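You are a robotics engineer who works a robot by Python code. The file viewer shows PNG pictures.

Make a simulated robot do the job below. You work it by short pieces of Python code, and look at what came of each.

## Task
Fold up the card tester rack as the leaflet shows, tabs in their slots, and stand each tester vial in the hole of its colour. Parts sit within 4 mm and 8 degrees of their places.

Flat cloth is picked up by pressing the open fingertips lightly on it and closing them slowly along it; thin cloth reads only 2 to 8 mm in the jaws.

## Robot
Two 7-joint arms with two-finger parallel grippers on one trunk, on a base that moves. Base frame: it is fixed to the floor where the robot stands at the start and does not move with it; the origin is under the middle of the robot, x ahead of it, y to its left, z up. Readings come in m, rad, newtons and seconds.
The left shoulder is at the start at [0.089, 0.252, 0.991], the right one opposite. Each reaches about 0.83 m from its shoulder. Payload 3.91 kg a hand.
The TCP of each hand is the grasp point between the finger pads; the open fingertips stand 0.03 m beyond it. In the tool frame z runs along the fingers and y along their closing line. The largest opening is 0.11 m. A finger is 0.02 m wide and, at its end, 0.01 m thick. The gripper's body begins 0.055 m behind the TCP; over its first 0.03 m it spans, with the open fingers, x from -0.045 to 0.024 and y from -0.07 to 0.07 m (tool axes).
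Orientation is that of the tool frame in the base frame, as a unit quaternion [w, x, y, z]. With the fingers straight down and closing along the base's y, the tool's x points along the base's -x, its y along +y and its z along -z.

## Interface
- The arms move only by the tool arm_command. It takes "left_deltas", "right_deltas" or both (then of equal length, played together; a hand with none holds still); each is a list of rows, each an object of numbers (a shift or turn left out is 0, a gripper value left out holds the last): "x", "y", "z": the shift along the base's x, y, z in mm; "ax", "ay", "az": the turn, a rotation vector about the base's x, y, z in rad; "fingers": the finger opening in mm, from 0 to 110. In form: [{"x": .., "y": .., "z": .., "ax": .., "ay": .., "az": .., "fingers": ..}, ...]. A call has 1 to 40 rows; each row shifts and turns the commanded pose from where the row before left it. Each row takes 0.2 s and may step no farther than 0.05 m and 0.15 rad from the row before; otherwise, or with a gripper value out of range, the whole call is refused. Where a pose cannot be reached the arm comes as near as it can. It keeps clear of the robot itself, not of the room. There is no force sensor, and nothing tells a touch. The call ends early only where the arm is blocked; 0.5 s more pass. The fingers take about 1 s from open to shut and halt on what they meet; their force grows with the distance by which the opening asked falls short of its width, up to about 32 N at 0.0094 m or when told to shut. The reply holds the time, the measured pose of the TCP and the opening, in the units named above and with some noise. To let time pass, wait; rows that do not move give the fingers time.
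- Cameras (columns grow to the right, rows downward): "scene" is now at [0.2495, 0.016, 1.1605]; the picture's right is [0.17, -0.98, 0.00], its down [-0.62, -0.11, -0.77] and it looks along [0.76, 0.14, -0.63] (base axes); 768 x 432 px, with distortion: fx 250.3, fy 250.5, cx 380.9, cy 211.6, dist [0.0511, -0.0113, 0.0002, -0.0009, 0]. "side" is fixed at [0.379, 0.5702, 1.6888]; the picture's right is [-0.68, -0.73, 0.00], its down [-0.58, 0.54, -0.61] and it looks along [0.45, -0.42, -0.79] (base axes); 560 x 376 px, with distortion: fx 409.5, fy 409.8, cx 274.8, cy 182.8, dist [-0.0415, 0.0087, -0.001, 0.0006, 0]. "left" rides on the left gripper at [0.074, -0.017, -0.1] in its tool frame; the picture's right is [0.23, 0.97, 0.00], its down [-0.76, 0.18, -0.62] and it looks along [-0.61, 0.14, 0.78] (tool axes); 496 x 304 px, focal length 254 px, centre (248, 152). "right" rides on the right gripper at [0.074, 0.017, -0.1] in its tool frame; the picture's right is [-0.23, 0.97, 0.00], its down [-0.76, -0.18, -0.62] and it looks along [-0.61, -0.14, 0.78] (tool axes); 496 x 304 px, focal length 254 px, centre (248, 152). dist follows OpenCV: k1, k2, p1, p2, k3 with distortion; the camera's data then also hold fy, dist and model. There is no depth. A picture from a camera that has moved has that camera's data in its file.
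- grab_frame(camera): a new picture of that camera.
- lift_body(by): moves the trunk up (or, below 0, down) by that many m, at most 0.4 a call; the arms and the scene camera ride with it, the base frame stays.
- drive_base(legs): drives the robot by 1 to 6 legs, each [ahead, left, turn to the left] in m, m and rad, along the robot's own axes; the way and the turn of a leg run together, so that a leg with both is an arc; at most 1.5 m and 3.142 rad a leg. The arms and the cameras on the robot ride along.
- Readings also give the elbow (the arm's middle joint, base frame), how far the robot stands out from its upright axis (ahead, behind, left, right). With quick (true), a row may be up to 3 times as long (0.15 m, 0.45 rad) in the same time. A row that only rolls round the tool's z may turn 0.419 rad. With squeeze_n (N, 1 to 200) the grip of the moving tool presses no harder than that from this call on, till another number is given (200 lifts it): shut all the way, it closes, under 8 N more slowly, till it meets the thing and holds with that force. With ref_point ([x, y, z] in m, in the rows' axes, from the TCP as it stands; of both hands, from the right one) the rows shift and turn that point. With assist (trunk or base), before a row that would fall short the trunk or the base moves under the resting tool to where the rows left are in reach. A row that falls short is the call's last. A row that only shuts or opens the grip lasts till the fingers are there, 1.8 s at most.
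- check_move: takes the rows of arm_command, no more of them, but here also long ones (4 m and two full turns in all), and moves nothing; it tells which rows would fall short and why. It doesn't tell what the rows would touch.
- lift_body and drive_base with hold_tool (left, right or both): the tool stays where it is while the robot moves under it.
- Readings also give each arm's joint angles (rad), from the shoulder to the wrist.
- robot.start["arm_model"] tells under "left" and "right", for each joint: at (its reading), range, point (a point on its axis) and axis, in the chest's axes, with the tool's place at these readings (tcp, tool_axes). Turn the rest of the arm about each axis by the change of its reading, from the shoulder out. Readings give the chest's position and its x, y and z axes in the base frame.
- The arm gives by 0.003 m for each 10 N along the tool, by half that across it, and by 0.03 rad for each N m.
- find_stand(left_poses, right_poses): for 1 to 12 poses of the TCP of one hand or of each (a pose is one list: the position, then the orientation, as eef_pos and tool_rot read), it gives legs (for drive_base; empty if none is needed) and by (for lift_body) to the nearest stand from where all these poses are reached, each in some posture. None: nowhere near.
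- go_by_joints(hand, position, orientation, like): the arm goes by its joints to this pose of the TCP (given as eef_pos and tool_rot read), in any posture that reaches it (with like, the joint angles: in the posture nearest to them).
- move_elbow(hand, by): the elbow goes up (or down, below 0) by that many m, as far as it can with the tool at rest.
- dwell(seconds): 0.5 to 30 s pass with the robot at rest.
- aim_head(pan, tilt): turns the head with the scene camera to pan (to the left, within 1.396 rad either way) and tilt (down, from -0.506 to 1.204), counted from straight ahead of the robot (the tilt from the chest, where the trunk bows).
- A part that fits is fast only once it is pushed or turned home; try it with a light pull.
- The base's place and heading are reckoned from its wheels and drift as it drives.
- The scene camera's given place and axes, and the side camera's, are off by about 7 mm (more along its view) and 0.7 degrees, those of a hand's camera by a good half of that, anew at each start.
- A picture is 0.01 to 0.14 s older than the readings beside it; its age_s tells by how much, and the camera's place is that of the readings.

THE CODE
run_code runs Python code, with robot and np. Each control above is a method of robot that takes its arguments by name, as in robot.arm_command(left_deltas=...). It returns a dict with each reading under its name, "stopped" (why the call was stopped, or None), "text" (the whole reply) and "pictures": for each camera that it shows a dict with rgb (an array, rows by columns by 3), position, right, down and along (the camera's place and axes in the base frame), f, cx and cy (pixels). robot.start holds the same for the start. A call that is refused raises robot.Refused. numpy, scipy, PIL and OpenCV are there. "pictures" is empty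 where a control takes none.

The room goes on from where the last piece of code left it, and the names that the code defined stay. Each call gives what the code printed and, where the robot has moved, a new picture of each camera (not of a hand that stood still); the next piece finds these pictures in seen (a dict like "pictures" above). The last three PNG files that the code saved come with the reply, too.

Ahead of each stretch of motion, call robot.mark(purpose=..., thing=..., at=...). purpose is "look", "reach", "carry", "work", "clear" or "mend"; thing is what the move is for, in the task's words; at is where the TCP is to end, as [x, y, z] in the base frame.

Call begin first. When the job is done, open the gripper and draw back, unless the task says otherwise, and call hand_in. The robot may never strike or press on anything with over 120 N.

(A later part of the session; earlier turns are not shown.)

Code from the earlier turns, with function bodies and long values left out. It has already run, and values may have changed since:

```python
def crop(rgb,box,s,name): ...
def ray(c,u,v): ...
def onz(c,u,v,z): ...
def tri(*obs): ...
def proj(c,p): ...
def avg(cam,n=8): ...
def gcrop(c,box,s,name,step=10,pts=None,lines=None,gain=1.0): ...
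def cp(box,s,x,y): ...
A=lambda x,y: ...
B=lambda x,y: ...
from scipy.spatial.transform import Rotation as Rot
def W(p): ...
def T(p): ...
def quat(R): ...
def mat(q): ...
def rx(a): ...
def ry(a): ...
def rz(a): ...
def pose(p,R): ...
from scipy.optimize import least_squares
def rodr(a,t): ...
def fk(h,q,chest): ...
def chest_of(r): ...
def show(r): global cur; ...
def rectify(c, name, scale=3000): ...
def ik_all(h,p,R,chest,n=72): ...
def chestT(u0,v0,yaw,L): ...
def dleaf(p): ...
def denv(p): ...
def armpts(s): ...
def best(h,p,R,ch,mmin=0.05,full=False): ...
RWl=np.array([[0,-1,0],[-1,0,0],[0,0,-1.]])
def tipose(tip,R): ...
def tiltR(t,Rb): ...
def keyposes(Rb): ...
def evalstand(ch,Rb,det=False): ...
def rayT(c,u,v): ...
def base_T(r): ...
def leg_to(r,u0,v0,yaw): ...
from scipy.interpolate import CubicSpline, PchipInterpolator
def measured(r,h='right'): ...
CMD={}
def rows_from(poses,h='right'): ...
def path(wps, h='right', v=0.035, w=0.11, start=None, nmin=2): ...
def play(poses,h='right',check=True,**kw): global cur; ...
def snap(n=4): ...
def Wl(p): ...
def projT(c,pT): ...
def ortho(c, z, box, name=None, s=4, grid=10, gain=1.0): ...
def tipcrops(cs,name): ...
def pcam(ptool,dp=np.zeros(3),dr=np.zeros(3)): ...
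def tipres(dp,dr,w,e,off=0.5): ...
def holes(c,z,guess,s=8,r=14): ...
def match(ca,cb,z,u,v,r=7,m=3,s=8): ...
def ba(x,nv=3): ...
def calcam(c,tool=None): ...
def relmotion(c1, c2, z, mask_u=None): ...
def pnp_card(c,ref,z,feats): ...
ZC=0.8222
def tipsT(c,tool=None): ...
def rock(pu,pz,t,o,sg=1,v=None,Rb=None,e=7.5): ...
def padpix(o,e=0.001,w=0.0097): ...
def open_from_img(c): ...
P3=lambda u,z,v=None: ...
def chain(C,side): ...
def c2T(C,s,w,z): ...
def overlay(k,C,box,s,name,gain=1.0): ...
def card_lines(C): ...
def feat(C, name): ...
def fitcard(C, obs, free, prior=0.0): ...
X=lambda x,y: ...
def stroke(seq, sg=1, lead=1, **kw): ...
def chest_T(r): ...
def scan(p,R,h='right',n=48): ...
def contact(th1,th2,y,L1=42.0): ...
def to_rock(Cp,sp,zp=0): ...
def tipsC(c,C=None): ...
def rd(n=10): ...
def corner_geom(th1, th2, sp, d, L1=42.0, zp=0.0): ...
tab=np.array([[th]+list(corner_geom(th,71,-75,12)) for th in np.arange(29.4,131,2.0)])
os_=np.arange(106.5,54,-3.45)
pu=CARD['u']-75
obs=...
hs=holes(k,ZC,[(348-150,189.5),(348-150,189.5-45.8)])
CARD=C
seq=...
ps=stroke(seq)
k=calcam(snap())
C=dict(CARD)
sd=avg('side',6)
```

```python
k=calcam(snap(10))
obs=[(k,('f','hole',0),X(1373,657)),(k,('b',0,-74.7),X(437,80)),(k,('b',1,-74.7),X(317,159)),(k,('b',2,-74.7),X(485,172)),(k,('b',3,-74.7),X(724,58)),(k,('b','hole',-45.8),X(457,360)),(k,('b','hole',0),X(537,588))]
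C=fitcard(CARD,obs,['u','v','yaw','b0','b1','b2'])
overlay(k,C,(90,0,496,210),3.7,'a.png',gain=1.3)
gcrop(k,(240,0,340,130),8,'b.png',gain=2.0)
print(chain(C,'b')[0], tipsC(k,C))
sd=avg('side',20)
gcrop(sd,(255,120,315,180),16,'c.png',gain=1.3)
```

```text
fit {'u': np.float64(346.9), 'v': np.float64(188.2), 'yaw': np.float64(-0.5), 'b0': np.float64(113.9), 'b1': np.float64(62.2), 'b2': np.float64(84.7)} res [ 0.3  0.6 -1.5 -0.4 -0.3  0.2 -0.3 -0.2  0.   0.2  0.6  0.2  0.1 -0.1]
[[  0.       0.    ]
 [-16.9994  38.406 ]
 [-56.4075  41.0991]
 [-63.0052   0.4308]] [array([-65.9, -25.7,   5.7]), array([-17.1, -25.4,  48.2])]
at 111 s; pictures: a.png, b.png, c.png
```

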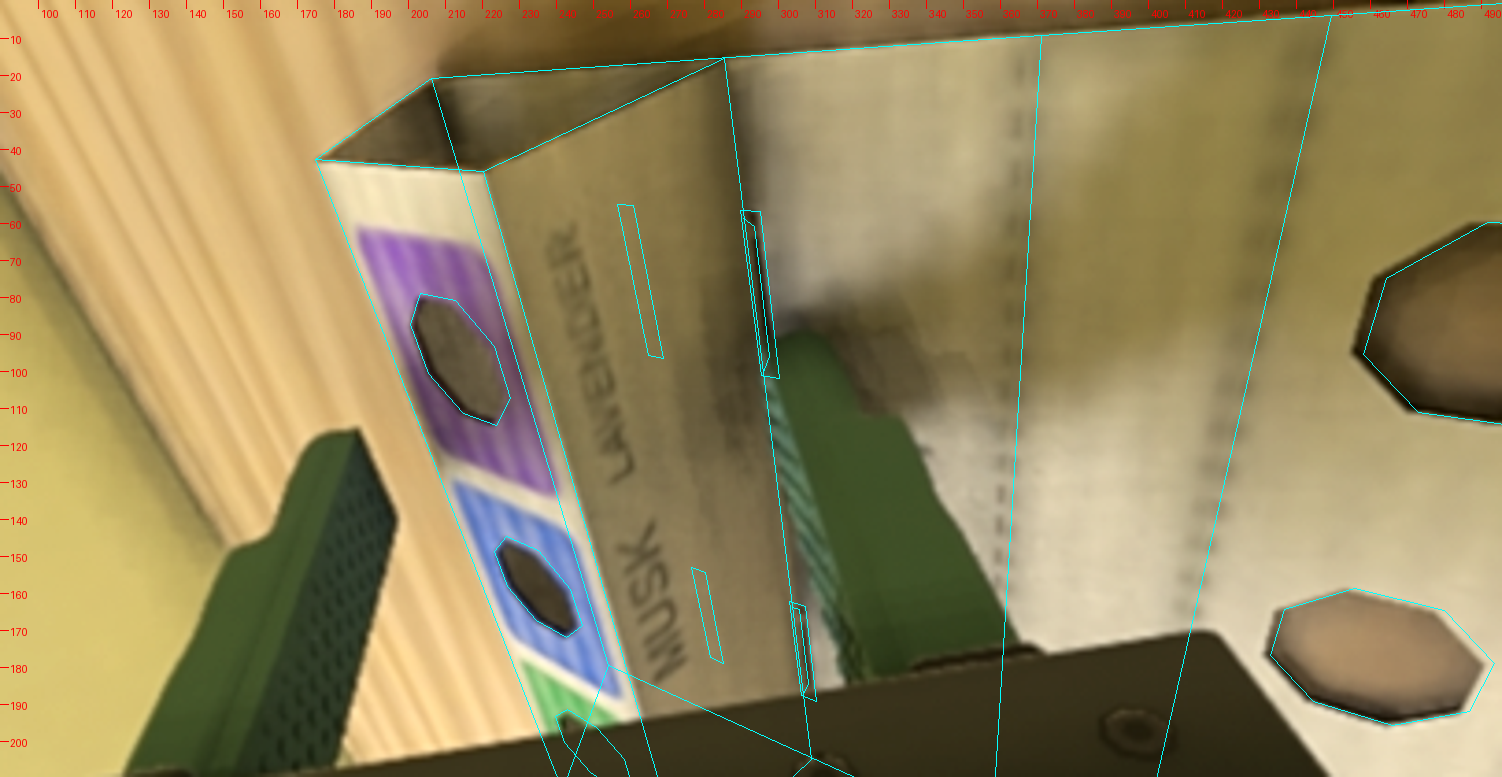

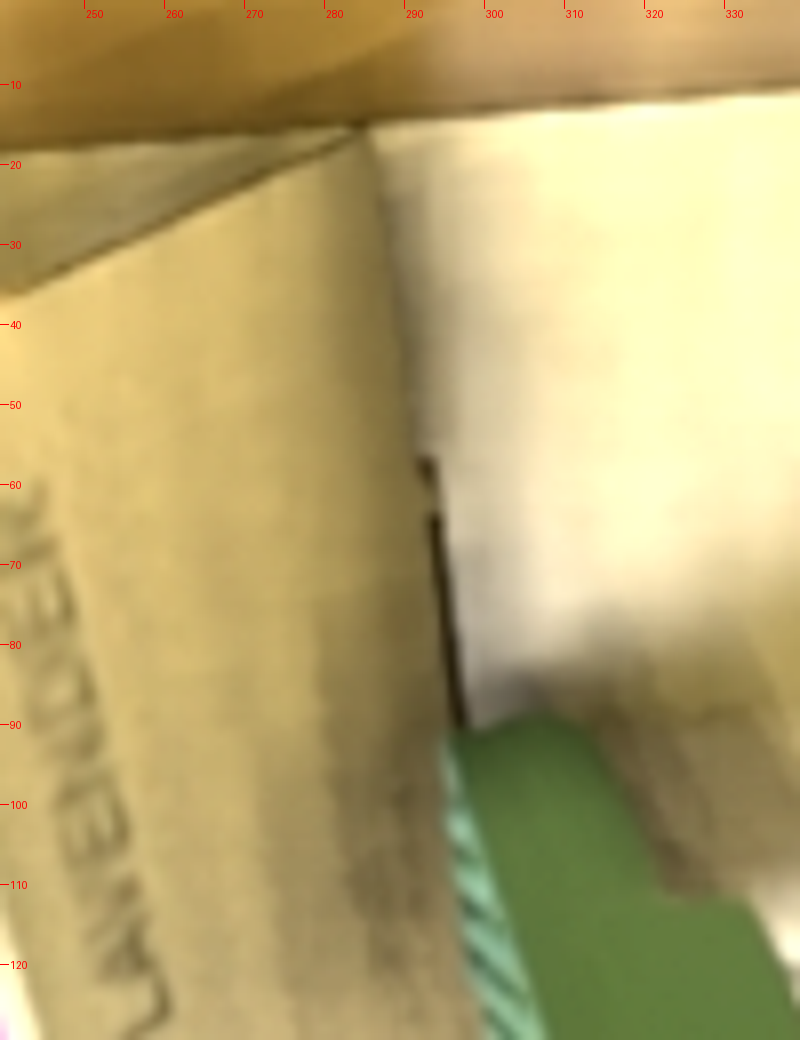

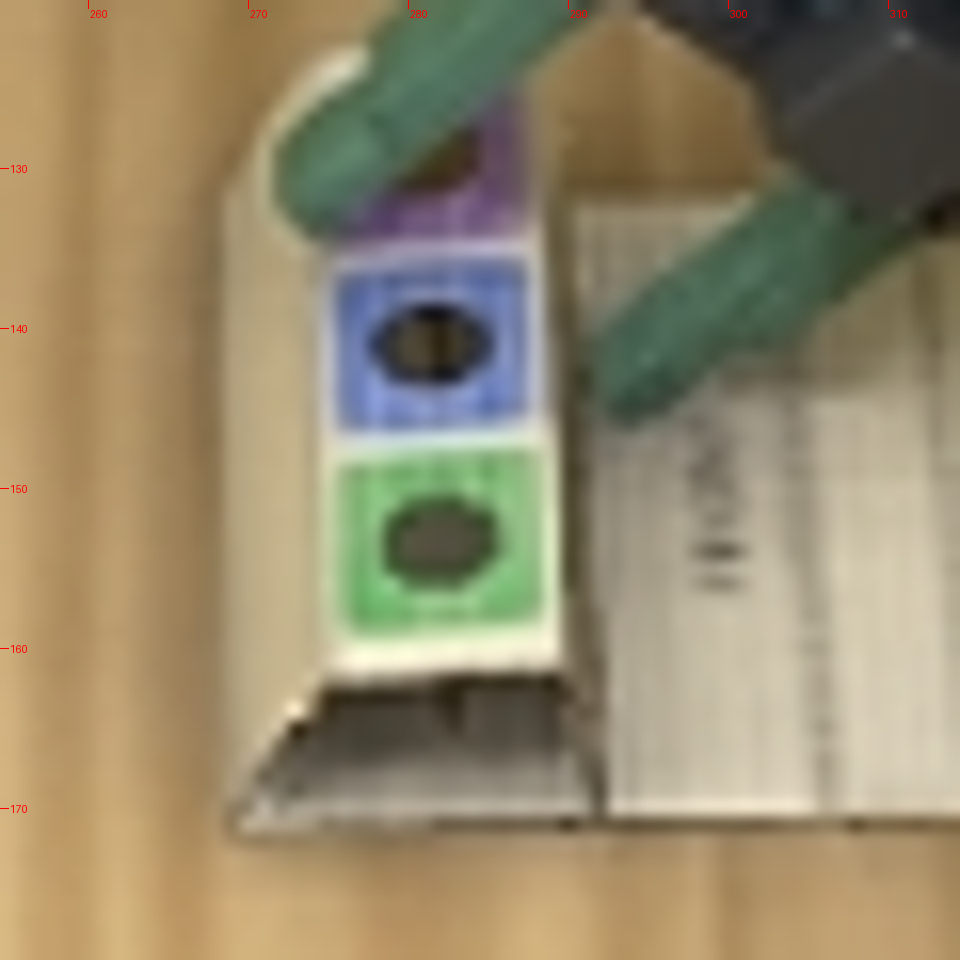

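```python
CARD=dict(C); CARD['u']=347.6; CARD['v']=188.8; CARD['yaw']=-0.3; CARD['b']=[114.5,61.5,85]
def rock3(s,w,pz,psi,t,o,C=None,sg=1):
    C=CARD if C is None else C
    q=c2T(C,s,w,0)*1000
    return rock(q[0],pz,t,o,sg,v=q[1]/1000,Rb=rz(-psi)@RWl)
def finger_pts(p,R,o):
    out=[]
    for sgn in (1,-1):
        P=[]
        for zz in np.arange(0,86,3.):
            th=10 if zz<20 else (15+3*(zz-20)/65)
            for x in np.linspace(-10,10,5):
                for y in (0,th/2,th): P.append([x,sgn*(o/2+y),30-zz])
        out.append(p*1000+np.array(P)@R.T)
    return out   # [+y finger (front one, with RWl), -y finger]
def card_dist(Pts,C,sides='bf'):
    Q=(Pts-np.array([C['u'],C['v'],ZC*1000]))@rz(C['yaw']); best=1e9
    for side in sides:
        pts,ds=chain(C,side)
        if side=='f' and max(C['f'])<1: continue
        for a,b in zip(pts[:-1],pts[1:]):
            d=b-a; sz=Q[:,[0,2]]; tt=np.clip((sz-a)@d/(d@d),0,1); e=np.linalg.norm(sz-a-tt[:,None]*d,axis=1)-0.9
            dw=np.maximum(np.abs(Q[:,1])-74.7,0); best=min(best,np.hypot(np.maximum(e,0),dw).min())
    return best
def spline_rows(wps,n=None,w=0.125,v=25):
    # wps: rows of (s,w,pz,psi,t,o); eased, evenly spaced in turn/shift
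    wps=np.array(wps,float); P=[rock3(*x) for x in wps]; c=[0]
    for (p0,R0),(p1,R1) in zip(P[:-1],P[1:]):
        c.append(c[-1]+max(np.linalg.norm(p1-p0)*1000/v,Rot.from_matrix(R1@R0.T).magnitude()/w,0.6))
    n=n or int(np.ceil(c[-1]))+2
    sp=np.minimum(np.minimum(np.arange(1,n+1),np.arange(n,0,-1)),2.5); x=np.cumsum(sp)/sp.sum()*c[-1]
    return PchipInterpolator(c,wps)(x)
def stroke3(seq,lead=1,sg=1):
    ps=[];last=CMD['right'][2];seq=[list(x) for x in seq]
    for i,x in enumerate(seq):
        p,R=rock3(*x,sg=sg); f=seq[i-lead][5] if i>=lead else None
        if f is not None and abs(f-last)<3.05: f=None
        if f is not None: last=f
        ps.append([p,R,None if f is None else float(f)])
    for j in range(lead):
        f=seq[len(seq)-lead+j][5]
        if abs(f-last)>=3.05: ps.append([p+np.array([0,0,1e-4*(j+1)]),R,float(f)]); last=f
    return ps
q0=(np.array([pu,162.4,0])-np.array([CARD['u'],CARD['v'],0]))@rz(CARD['yaw']); print(q0)
wps=[(q0[0],q0[1],818,0,40.8,65.4),(q0[0]-0.5,q0[1],825,1,40.3,65.4),(-77,-24,830,9,38.5,75),(-81,-16,831,25,34.5,88),(-81.5,-8,831,46,31.5,88),(-81,-3,831,62,26,88),(-80,-0.5,829,71,16,88),(-79.5,0,824,73.5,8,88),(-79.5,0,818,74,5,88)]
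seq=spline_rows(wps)
for x in seq:
    p,R=rock3(*x); A,B=finger_pts(p,R,x[5]); print(np.round(x,1),round(card_dist(A,CARD),1),round(card_dist(B,CARD),1))
ps=stroke3(seq); print([x[2] for x in ps])
rows,end=rows_from(ps,'right'); print(robot.check_move(right_deltas=rows)['text'])
```

```text
[-72.1288 -26.778    0.    ]
[-72.3 -26.8 822.8   0.4  40.5  65.4] 3.2 8.9
[-74.2 -26.  827.9   3.7  39.6  68.3] 5.2 14.9
[-77.6 -23.3 830.2  10.7  38.1  76.8] 7.7 21.1
[-79.6 -20.1 830.7  17.   36.4  83.5] 8.7 23.9
[-80.9 -16.8 831.   23.2  34.8  87.7] 9.0 24.5
[-81.2 -14.1 831.   29.6  33.8  88. ] 8.6 22.8
[-81.4 -11.5 831.   36.1  33.   88. ] 8.1 21.3
[-81.5  -9.2 831.   42.5  32.1  88. ] 7.8 19.7
[-81.5  -7.  831.   48.8  30.9  88. ] 7.4 17.4
[-81.3  -5.  831.   55.3  29.   88. ] 7.0 14.6
[-81.   -3.2 831.   61.1  26.5  88. ] 6.7 11.0
[-80.6  -1.8 830.6  66.2  22.7  88. ] 6.2 5.9
[-80.1  -0.7 829.4  70.3  17.3  88. ] 5.5 6.6
[-79.6  -0.1 826.7  72.7  11.2  88. ] 4.5 8.3
[-79.5   0.  822.1  73.8   6.7  88. ] 3.6 10.0
[-79.5   0.  818.   74.    5.   88. ] 3.8 10.7
[None, None, None, 76.75229625059254, 83.46405025771844, 87.73973524720158, None, None, None, None, None, None, None, None, None, None]
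every row is in reach
at 111 s; pictures: scene, side
```

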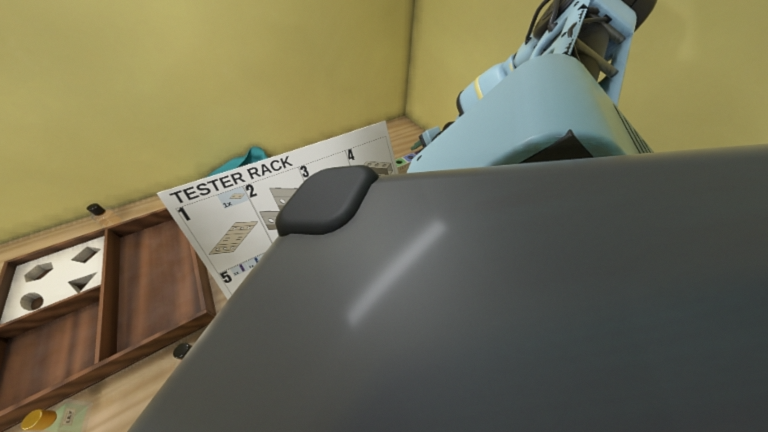

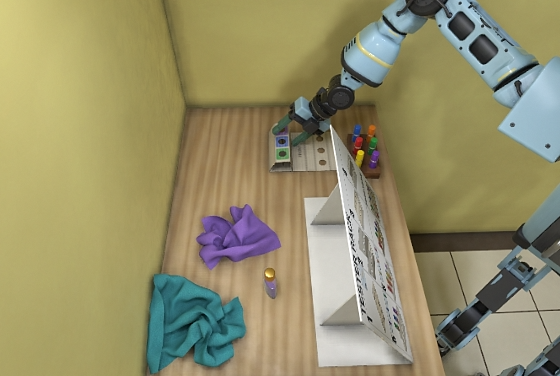

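```python
robot.mark(purpose='mend',thing='card tester rack: free the back tabs from the wrong slots',at=Wl(ps[-1][0]))
r=play(ps,squeeze_n=200)
k=calcam(snap(6))
overlay(k,CARD,(0,0,496,304),3,'a.png',gain=1.3)
sd=avg('side',6)
gcrop(sd,(230,90,390,190),7,'c.png')
print(tipsC(k,CARD))
```

```text
t 114.8 stop None cmd [281.5 142.4 852.4] err mm [0.9 1.2 3.3] rot err [0.0028 0.0044 0.0035] open 87.0 / 87.7
   elbow [0.0905 0.2451 1.2727] q [ 0.01  1.92 -0.96  1.3   2.62 -0.6  -0.55] chest [-0.3227  0.6473  1.2015] base [-0.3427  0.6296 39.0782]
   EXTRA ["right joints allow a turn about the tool's z of: [3.665, -2.618]"]
[array([-76.7,  -6.3,  -0. ]), array([-52. , -89.5,   7.2])]
at 115 s; pictures: scene, right, side, a.png, c.png
```

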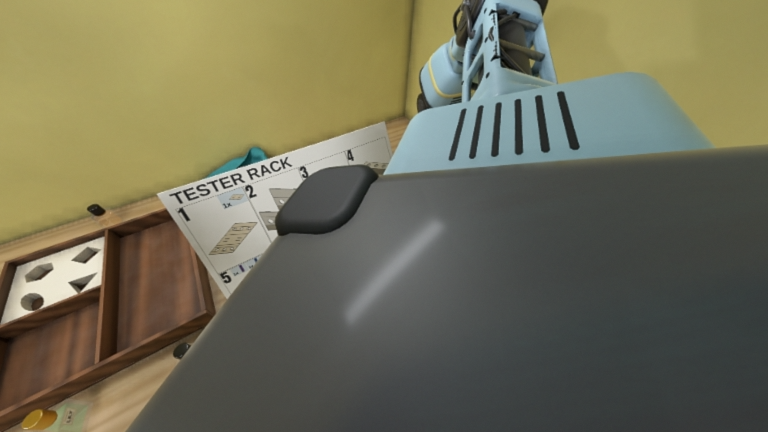

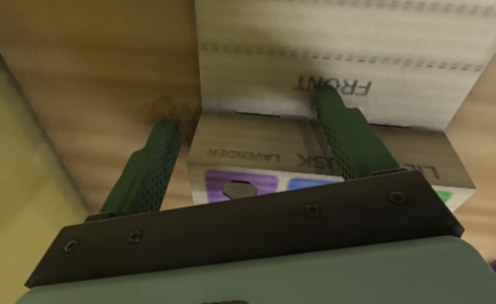

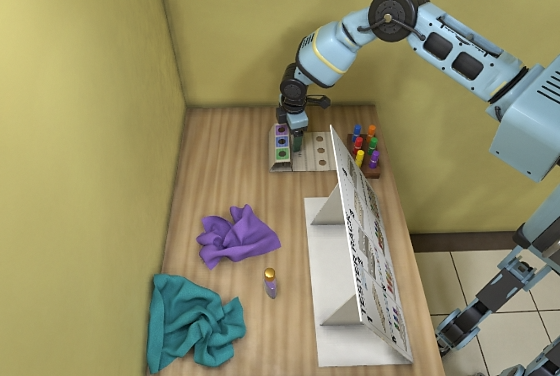

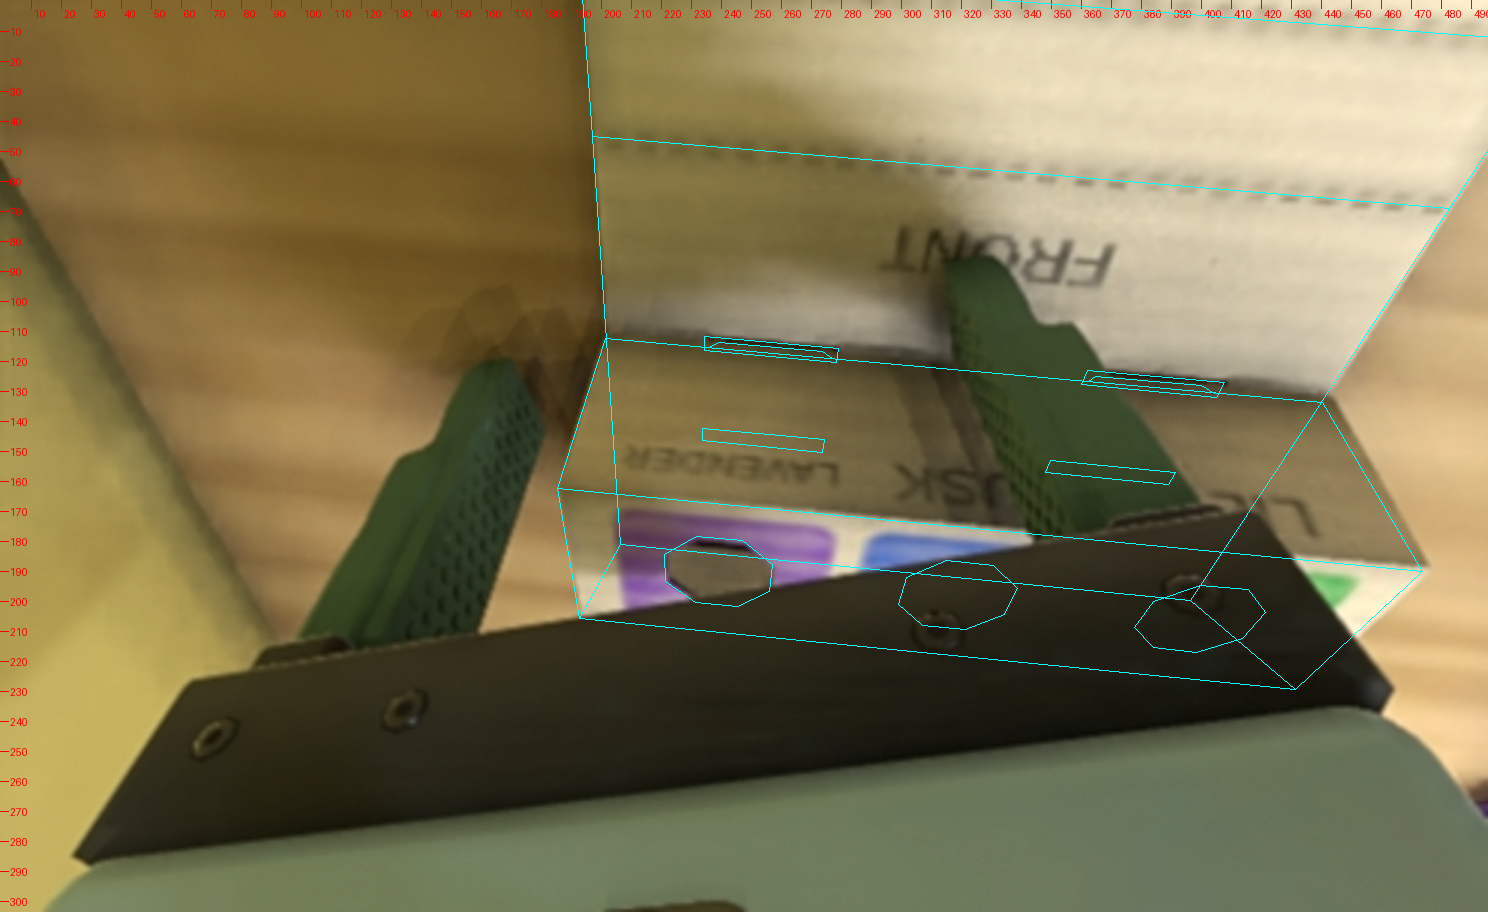

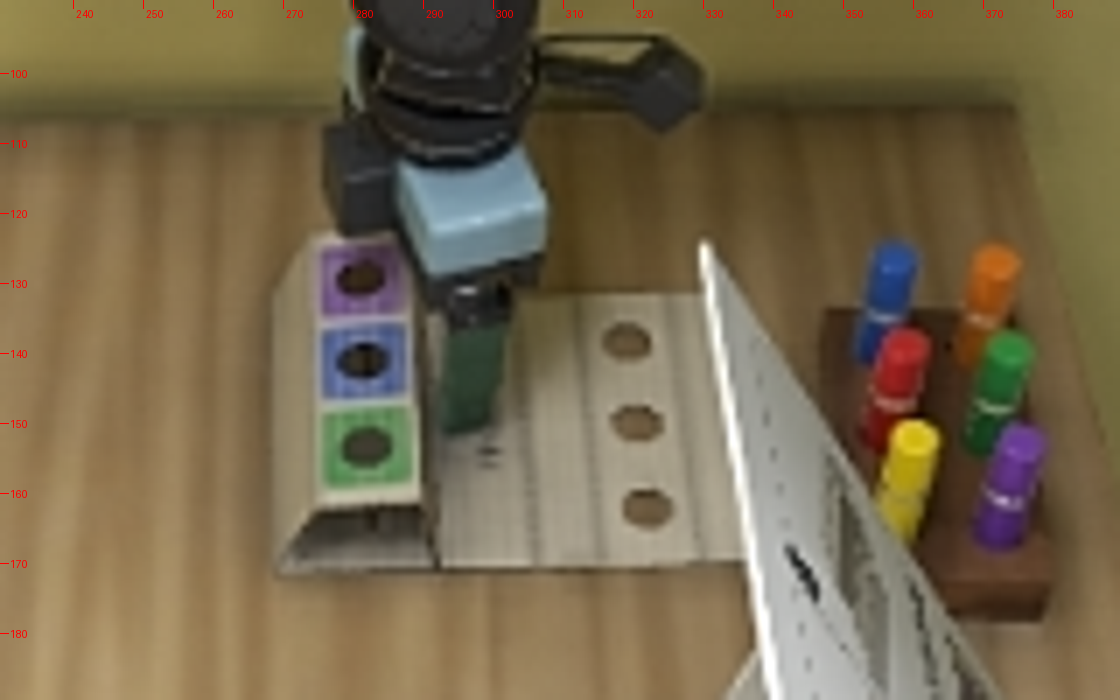

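```python
k=calcam(snap(12))
gcrop(k,(190,95,450,145),5.8,'b.png',gain=2.0)
Y=lambda x,y:(x/3-0.5,y/3-0.5)
obs=[(k,('b',2,-74.7),Y(560,487)),(k,('b',2,74.7),Y(1428,567)),(k,('b',3,74.7),Y(1333,396)),(k,('b',3,-74.7),Y(607,335)),(k,('f',0,-74.7),Y(595,141)),(k,('f',0,74.7),Y(1455,205))]
C=fitcard(CARD,obs,['u','v','yaw','b0','b1','b2'],prior=0.3)
print(chain(C,'b')[0], tipsC(k,C))
def edgeB(p,R,o,C,z):
    # card coords of finger B's rear pad edge at height z
    a=(p*1000+R@np.array([-10,-o/2,30])-np.array([C['u'],C['v'],ZC*1000]))@rz(C['yaw']); d=(-R[:,2])@rz(C['yaw'])
    t=(z-a[2])/d[2]; return a+t*d,t
print(edgeB(*k['tool'],k['open'] if k['open']>1 else k['open']*1000,C,42), k['open'])
gcrop(k,(120,100,220,220),8,'c.png',gain=2.0)
```

```text
fit {'u': np.float64(347.6), 'v': np.float64(189.8), 'yaw': np.float64(0.1), 'b0': np.float64(115.3), 'b1': np.float64(60.4), 'b2': np.float64(83.8)} res [ 0.4  0.5  0.5  0.1 -0.7 -0.3  0.4 -0.3 -0.2 -0.5 -0.4  0.1]
[[  0.       0.    ]
 [-17.9677  37.9627]
 [-57.3597  40.8815]
 [-64.8484   0.3678]] [array([-76.7,  -6.9,  -0. ]), array([-52.6, -90.1,   7.2])]
(array([-43.6753, -84.53  ,  42.    ]), np.float64(34.93158227625706)) 0.087
at 115 s; pictures: b.png, c.png
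```

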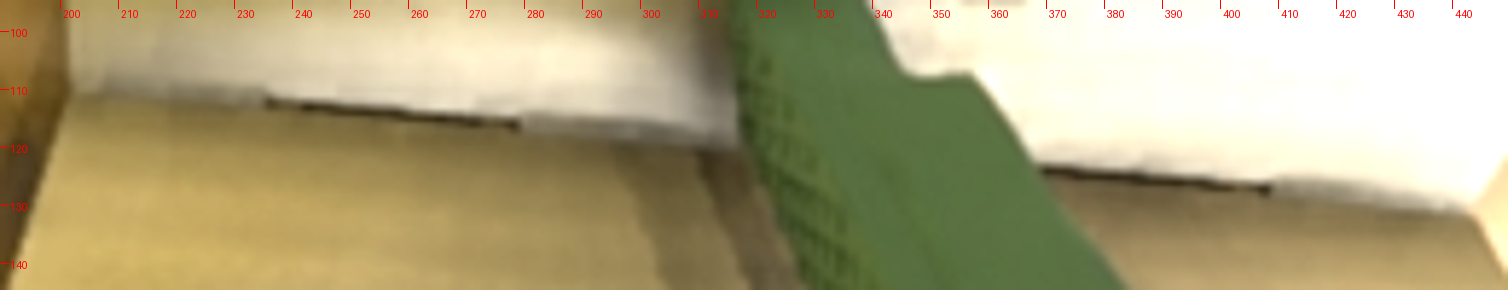

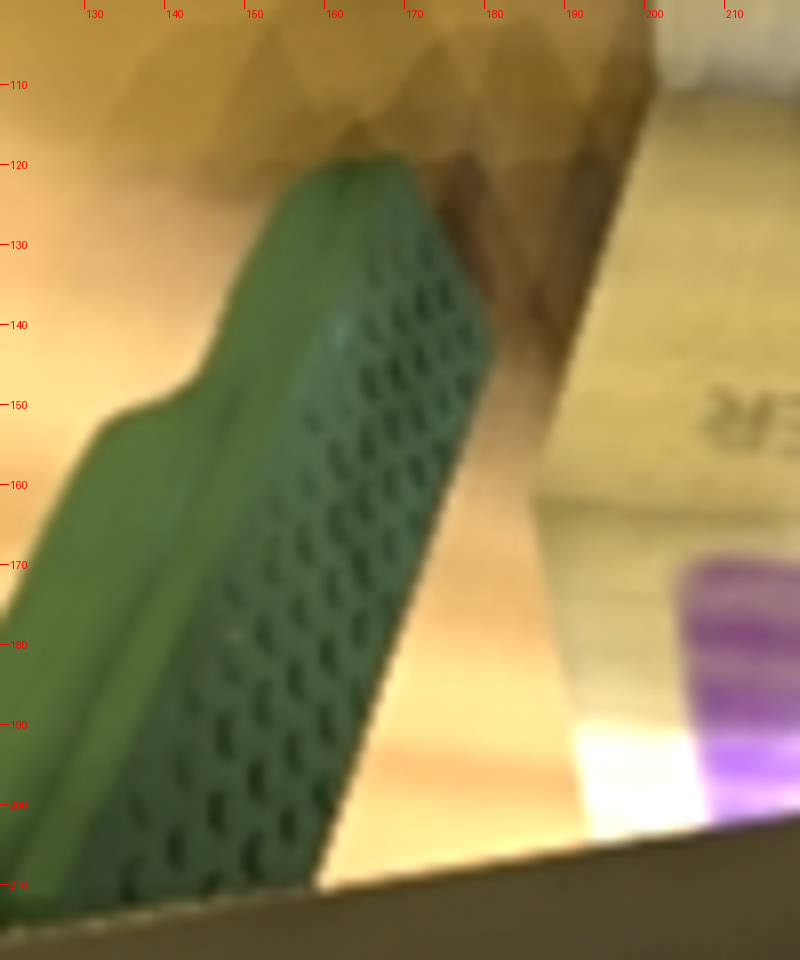

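```python
C0=dict(CARD)   # frame in which the pivot is commanded
CF=C
seq=[(-79.5,0,817,74,5,84),(-79.5,0,816,74,5,79.5),(-79.5,0,815.5,74,5,75.4),(-79.5,0,815.5,74,5.5,75.4),(-79.5,0,815.5,73.9,7,75.4),(-79.5,0,815.5,73.6,8.7,75.4),(-79.5,0,815.5,73.2,10,75.4),(-79.5,0,815.5,73,10.6,75.4)]
ps=stroke3(seq)
robot.mark(purpose='mend',thing='card tester rack: pull the back tabs out of the wrong slots',at=Wl(ps[-1][0]))
r=play(ps,squeeze_n=200)
k=calcam(snap(6))
overlay(k,CF,(150,0,496,230),4.3,'a.png',gain=1.3)
sd=avg('side',6)
gcrop(sd,(230,90,390,190),7,'c.png')
print(tipsC(k,CF),edgeB(*k['tool'],k['open']*1000,CF,49))
```

```text
t 116.9 stop None cmd [279.5 152.  853.3] err mm [2.3 3.  5.5] rot err [ 0.0297  0.0043 -0.0067] open 78.0 / 75.4
   elbow [0.091  0.2487 1.2853] q [-0.    1.96 -0.94  1.4   2.46 -0.51 -0.36] chest [-0.3239  0.6467  1.2037] base [-0.3426  0.6295 39.0782]
   EXTRA ["right joints allow a turn about the tool's z of: [3.491, -2.967]"]
[array([-75.3,  -2.2,   0.9]), array([-53.4, -76. ,  13. ])] (array([-45.6101, -67.8386,  49.    ]), np.float64(36.39796095229722))
at 117 s; pictures: scene, right, side, a.png, c.png
```

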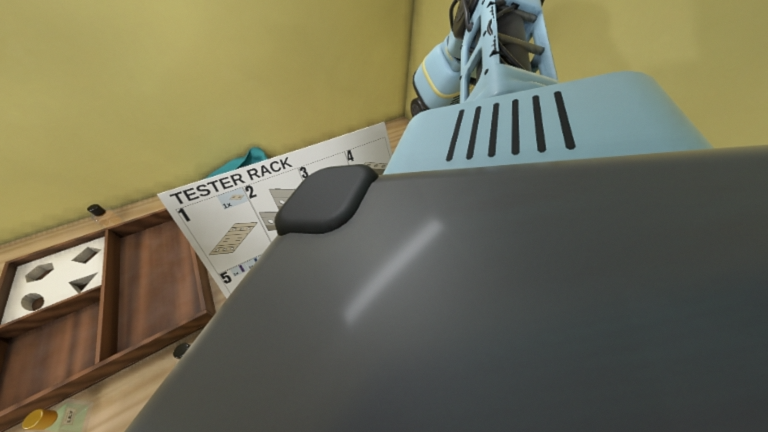

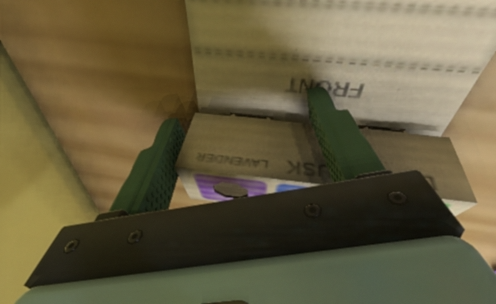

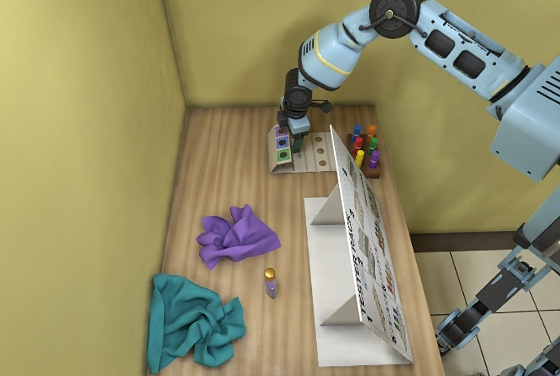

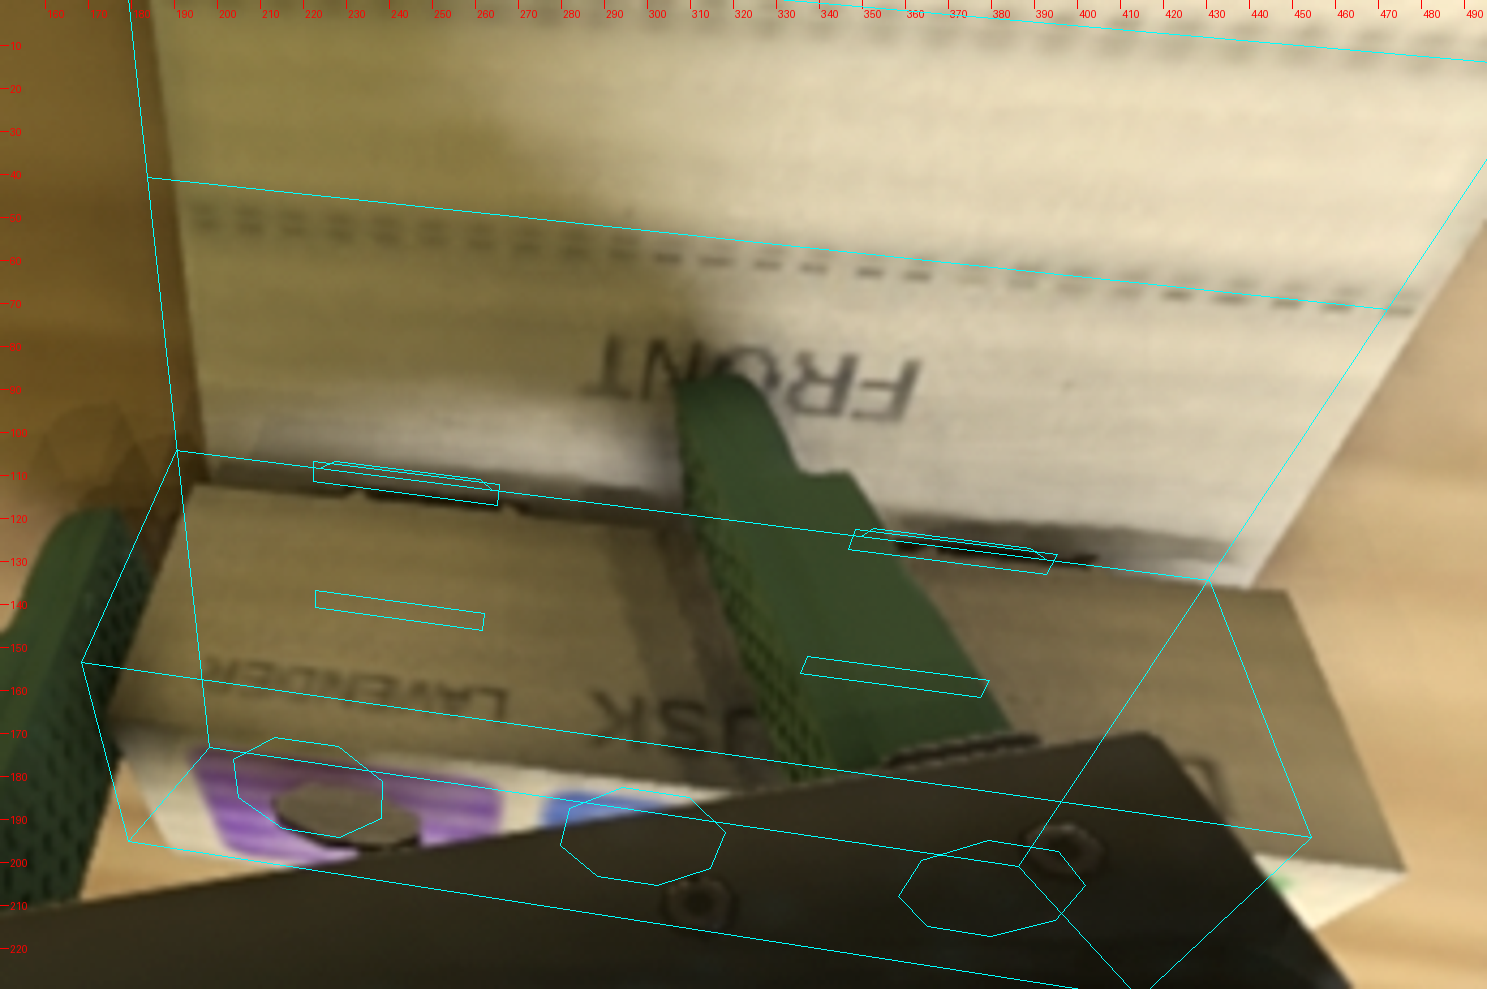

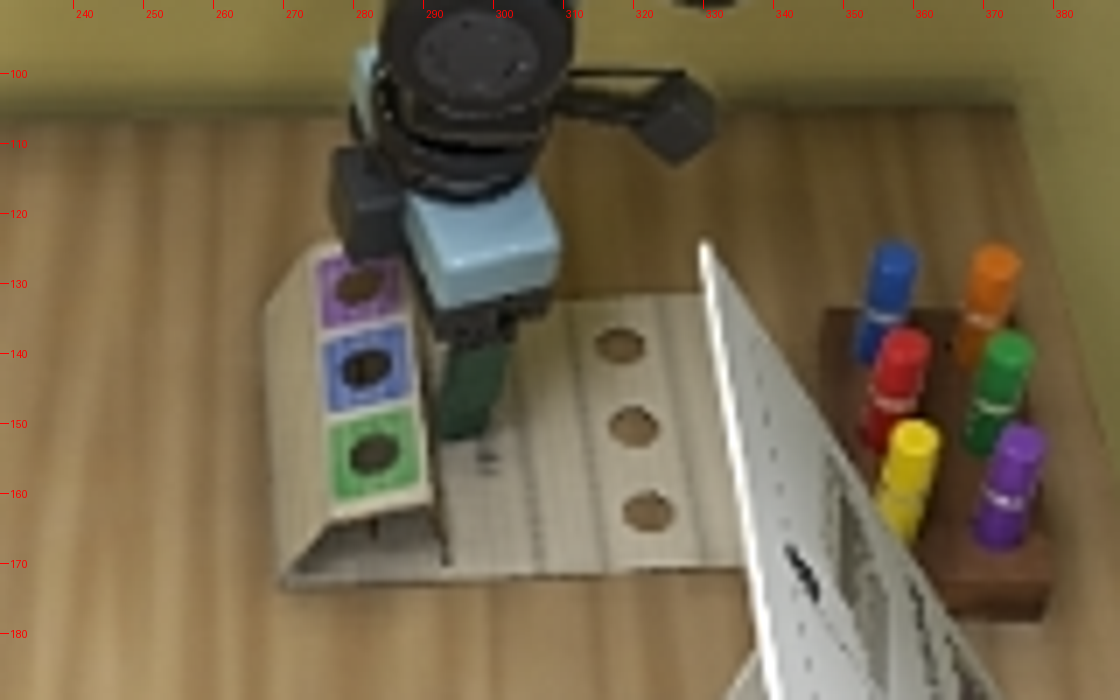

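```python
Z=lambda x,y:(150+x/4.3-0.5,y/4.3-0.5)
obs=[(k,('b',2,74.7),Z(1406,871)),(k,('b',3,74.7),Z(1287,592)),(k,('b',3,-74.7),Z(194,485)),(k,('f',0,-74.7),Z(180,212)),(k,('f',0,74.7),Z(1430,308)),(k,('f','slot',53.7),Z(1097,562)),(k,('b','hole',-45.8),Z(348,815)),(k,('b',2,-74.7),Z(112,727))]
C=fitcard(CF,obs,['u','v','yaw','b0','b1','b2'],prior=0.1)
overlay(k,C,(150,0,496,230),4.3,'a.png',gain=1.3)
print(chain(C,'b')[0], tipsC(k,C),edgeB(*k['tool'],k['open']*1000,C,46))
```

```text
fit {'u': np.float64(348.8), 'v': np.float64(197.6), 'yaw': np.float64(2.2), 'b0': np.float64(118.9), 'b1': np.float64(45.8), 'b2': np.float64(92.3)} res [-0.4  1.1  0.2 -0.4  0.9  0.2  0.3  0.4  0.1 -1.5 -0.9  0.9  0.5  0.5 -0.4 -1.4]
[[  0.       0.    ]
 [-20.2707  36.7845]
 [-58.3565  47.2594]
 [-67.7132   7.1359]] [array([-76.9,  -7.1,   0.9]), array([-57.8, -81.7,  13. ])] (array([-49.5207, -74.2949,  46.    ]), np.float64(33.36136245276289))
at 117 s; pictures: a.png
```

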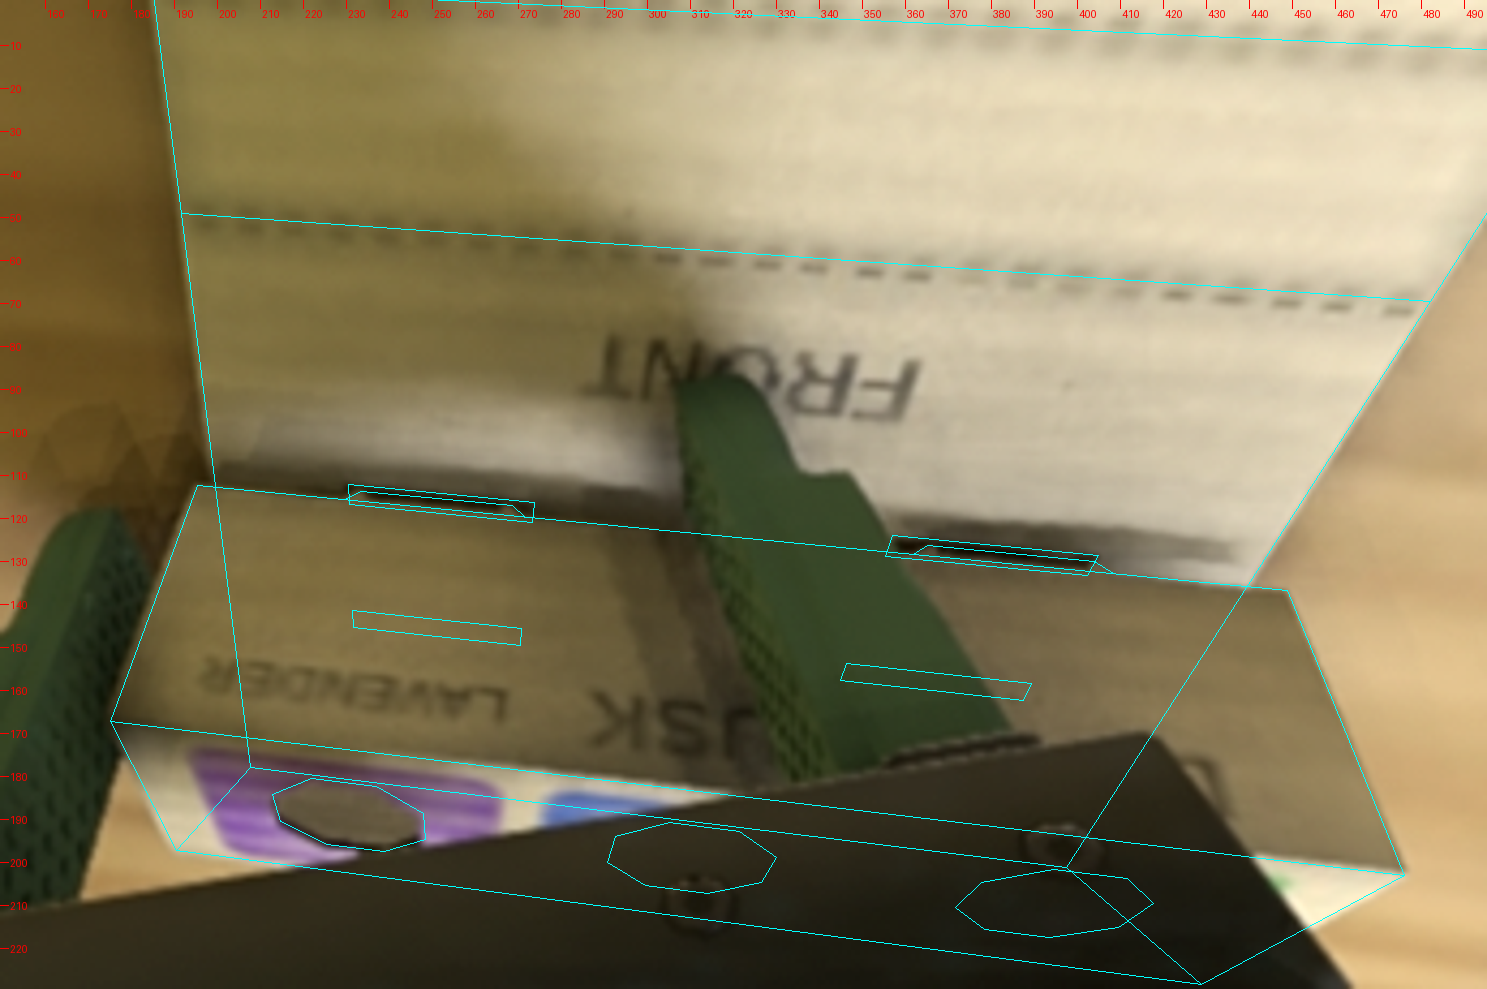

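```python
CF=C
def hand_par(tool,o,C):
    p,R=tool; Rc=rz(C['yaw']).T@R; pc=(p*1000-np.array([C['u'],C['v'],ZC*1000]))@rz(C['yaw'])
    piv=pc+Rc@np.array([0,o/2+7.5,30]); return piv,Rc
piv,Rc=hand_par(k['tool'],k['open']*1000,CF); print('pivot',piv)
def edge_ik(target,piv,Rc,d):
    def mk(x):
        R1=rz(x[0])@Rc; R2=Rot.from_rotvec(R1[:,0]*np.radians(x[1])).as_matrix()@R1
        return piv+R2@np.array([-10,-(x[2]+7.5),-d])
    s=least_squares(lambda x:mk(x)-target,[0,0,80]); return s.x
def shape_from(s,z,y,th3):
    f=lambda x:42*np.array([np.cos(x[0]),np.sin(x[0])])+y*np.array([np.cos(x[1]),np.sin(x[1])])-np.array([s,z])
    x=least_squares(f,[1.6,3.0]).x; th=[np.degrees(x[0]),np.degrees(x[1]-x[0]),th3]; D=dict(CF);D['b']=th
    return np.round(th,1),np.round(chain(D,'b')[0][3],1)
c0=edgeB(*k['tool'],k['open']*1000,CF,45)[0]; d0=edgeB(*k['tool'],k['open']*1000,CF,45)[1]; print(c0,d0)
for s,z in [(c0[0],45),(-46,45.8),(-42,46.5),(-38,47),(-34,47),(-30,46.8),(-28,46.3),(-27,44),(-26.8,42)]:
    print((s,z),np.round(edge_ik(np.array([s,c0[1],z]),piv,Rc,d0),2),*shape_from(s,z,30.5,85))
```

```text
pivot [-78.7582   0.0751  -0.2331]
[-49.4773 -74.4454  45.    ] 32.349162952918114
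(np.float64(-49.47734028559427), 45) [ 0.  0. 78.] [118.6  46.   85. ] [-72.5   8.8]
(-46, 45.8) [ 2.4   0.38 79.67] [112.9  53.6  85. ] [-67.8   8.8]
(-42, 46.5) [ 5.07  0.65 81.62] [106.8  61.3  85. ] [-62.8   8.9]
(-38, 47) [ 7.64  0.77 83.6 ] [101.1  68.   85. ] [-58.1   9.1]
(-34, 47) [10.1   0.56 85.46] [95.4 74.8 85. ] [-53.4   8.7]
(-30, 46.8) [12.46  0.23 87.35] [89.8 81.1 85. ] [-48.9   8.2]
(-28, 46.3) [13.6  -0.17 88.15] [87.  84.8 85. ] [-46.3   7.5]
(-27, 44) [14.16 -1.59 87.59] [85.3 90.7 85. ] [-42.4   3.9]
(-26.8, 42) [14.26 -2.8  86.79] [84.9 94.7 85. ] [-39.6   1. ]
at 117 s; pictures: none, as the robot has not moved
```

```python
seq=[(-79.5,0,815.5,73-a,10.6+b,o) for a,b,o in [(1.2,.2,75.4),(3.6,.5,78.7),(6,.7,78.7),(8.2,.7,82),(10.4,.5,82),(12.4,.2,85.3),(13.4,-.2,85.3)]]
ps=stroke3(seq)
robot.mark(purpose='work',thing='card tester rack: bring the back tabs over their slots',at=Wl(ps[-1][0]))
r=play(ps,squeeze_n=200)
k=calcam(snap(6))
C=dict(CF);C['b']=[87,85,85]
overlay(k,C,(150,0,496,230),4.3,'a.png',gain=1.3)
sd=avg('side',6)
gcrop(sd,(230,90,390,190),7,'c.png')
print(tipsC(k,CF),edgeB(*k['tool'],k['open']*1000,CF,46))
```

```text
t 118.5 stop None cmd [290.3 151.3 854.1] err mm [2.1 4.9 5.4] rot err [ 0.0128  0.0032 -0.0111] open 85.1 / 85.3
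   elbow [0.0851 0.245  1.2798] q [ 0.06  1.93 -0.95  1.38  2.38 -0.51 -0.55] chest [-0.3235  0.6469  1.2038] base [-0.3427  0.6296 39.0782]
   EXTRA ["right joints allow a turn about the tool's z of: [3.84, -2.618]"]
[array([-74.9,  -6.4,   0.6]), array([-36.1, -80.8,  14.9])] (array([-29.8175, -71.5564,  46.    ]), np.float64(31.533686343601698))
at 119 s; pictures: scene, right, side, a.png, c.png
```

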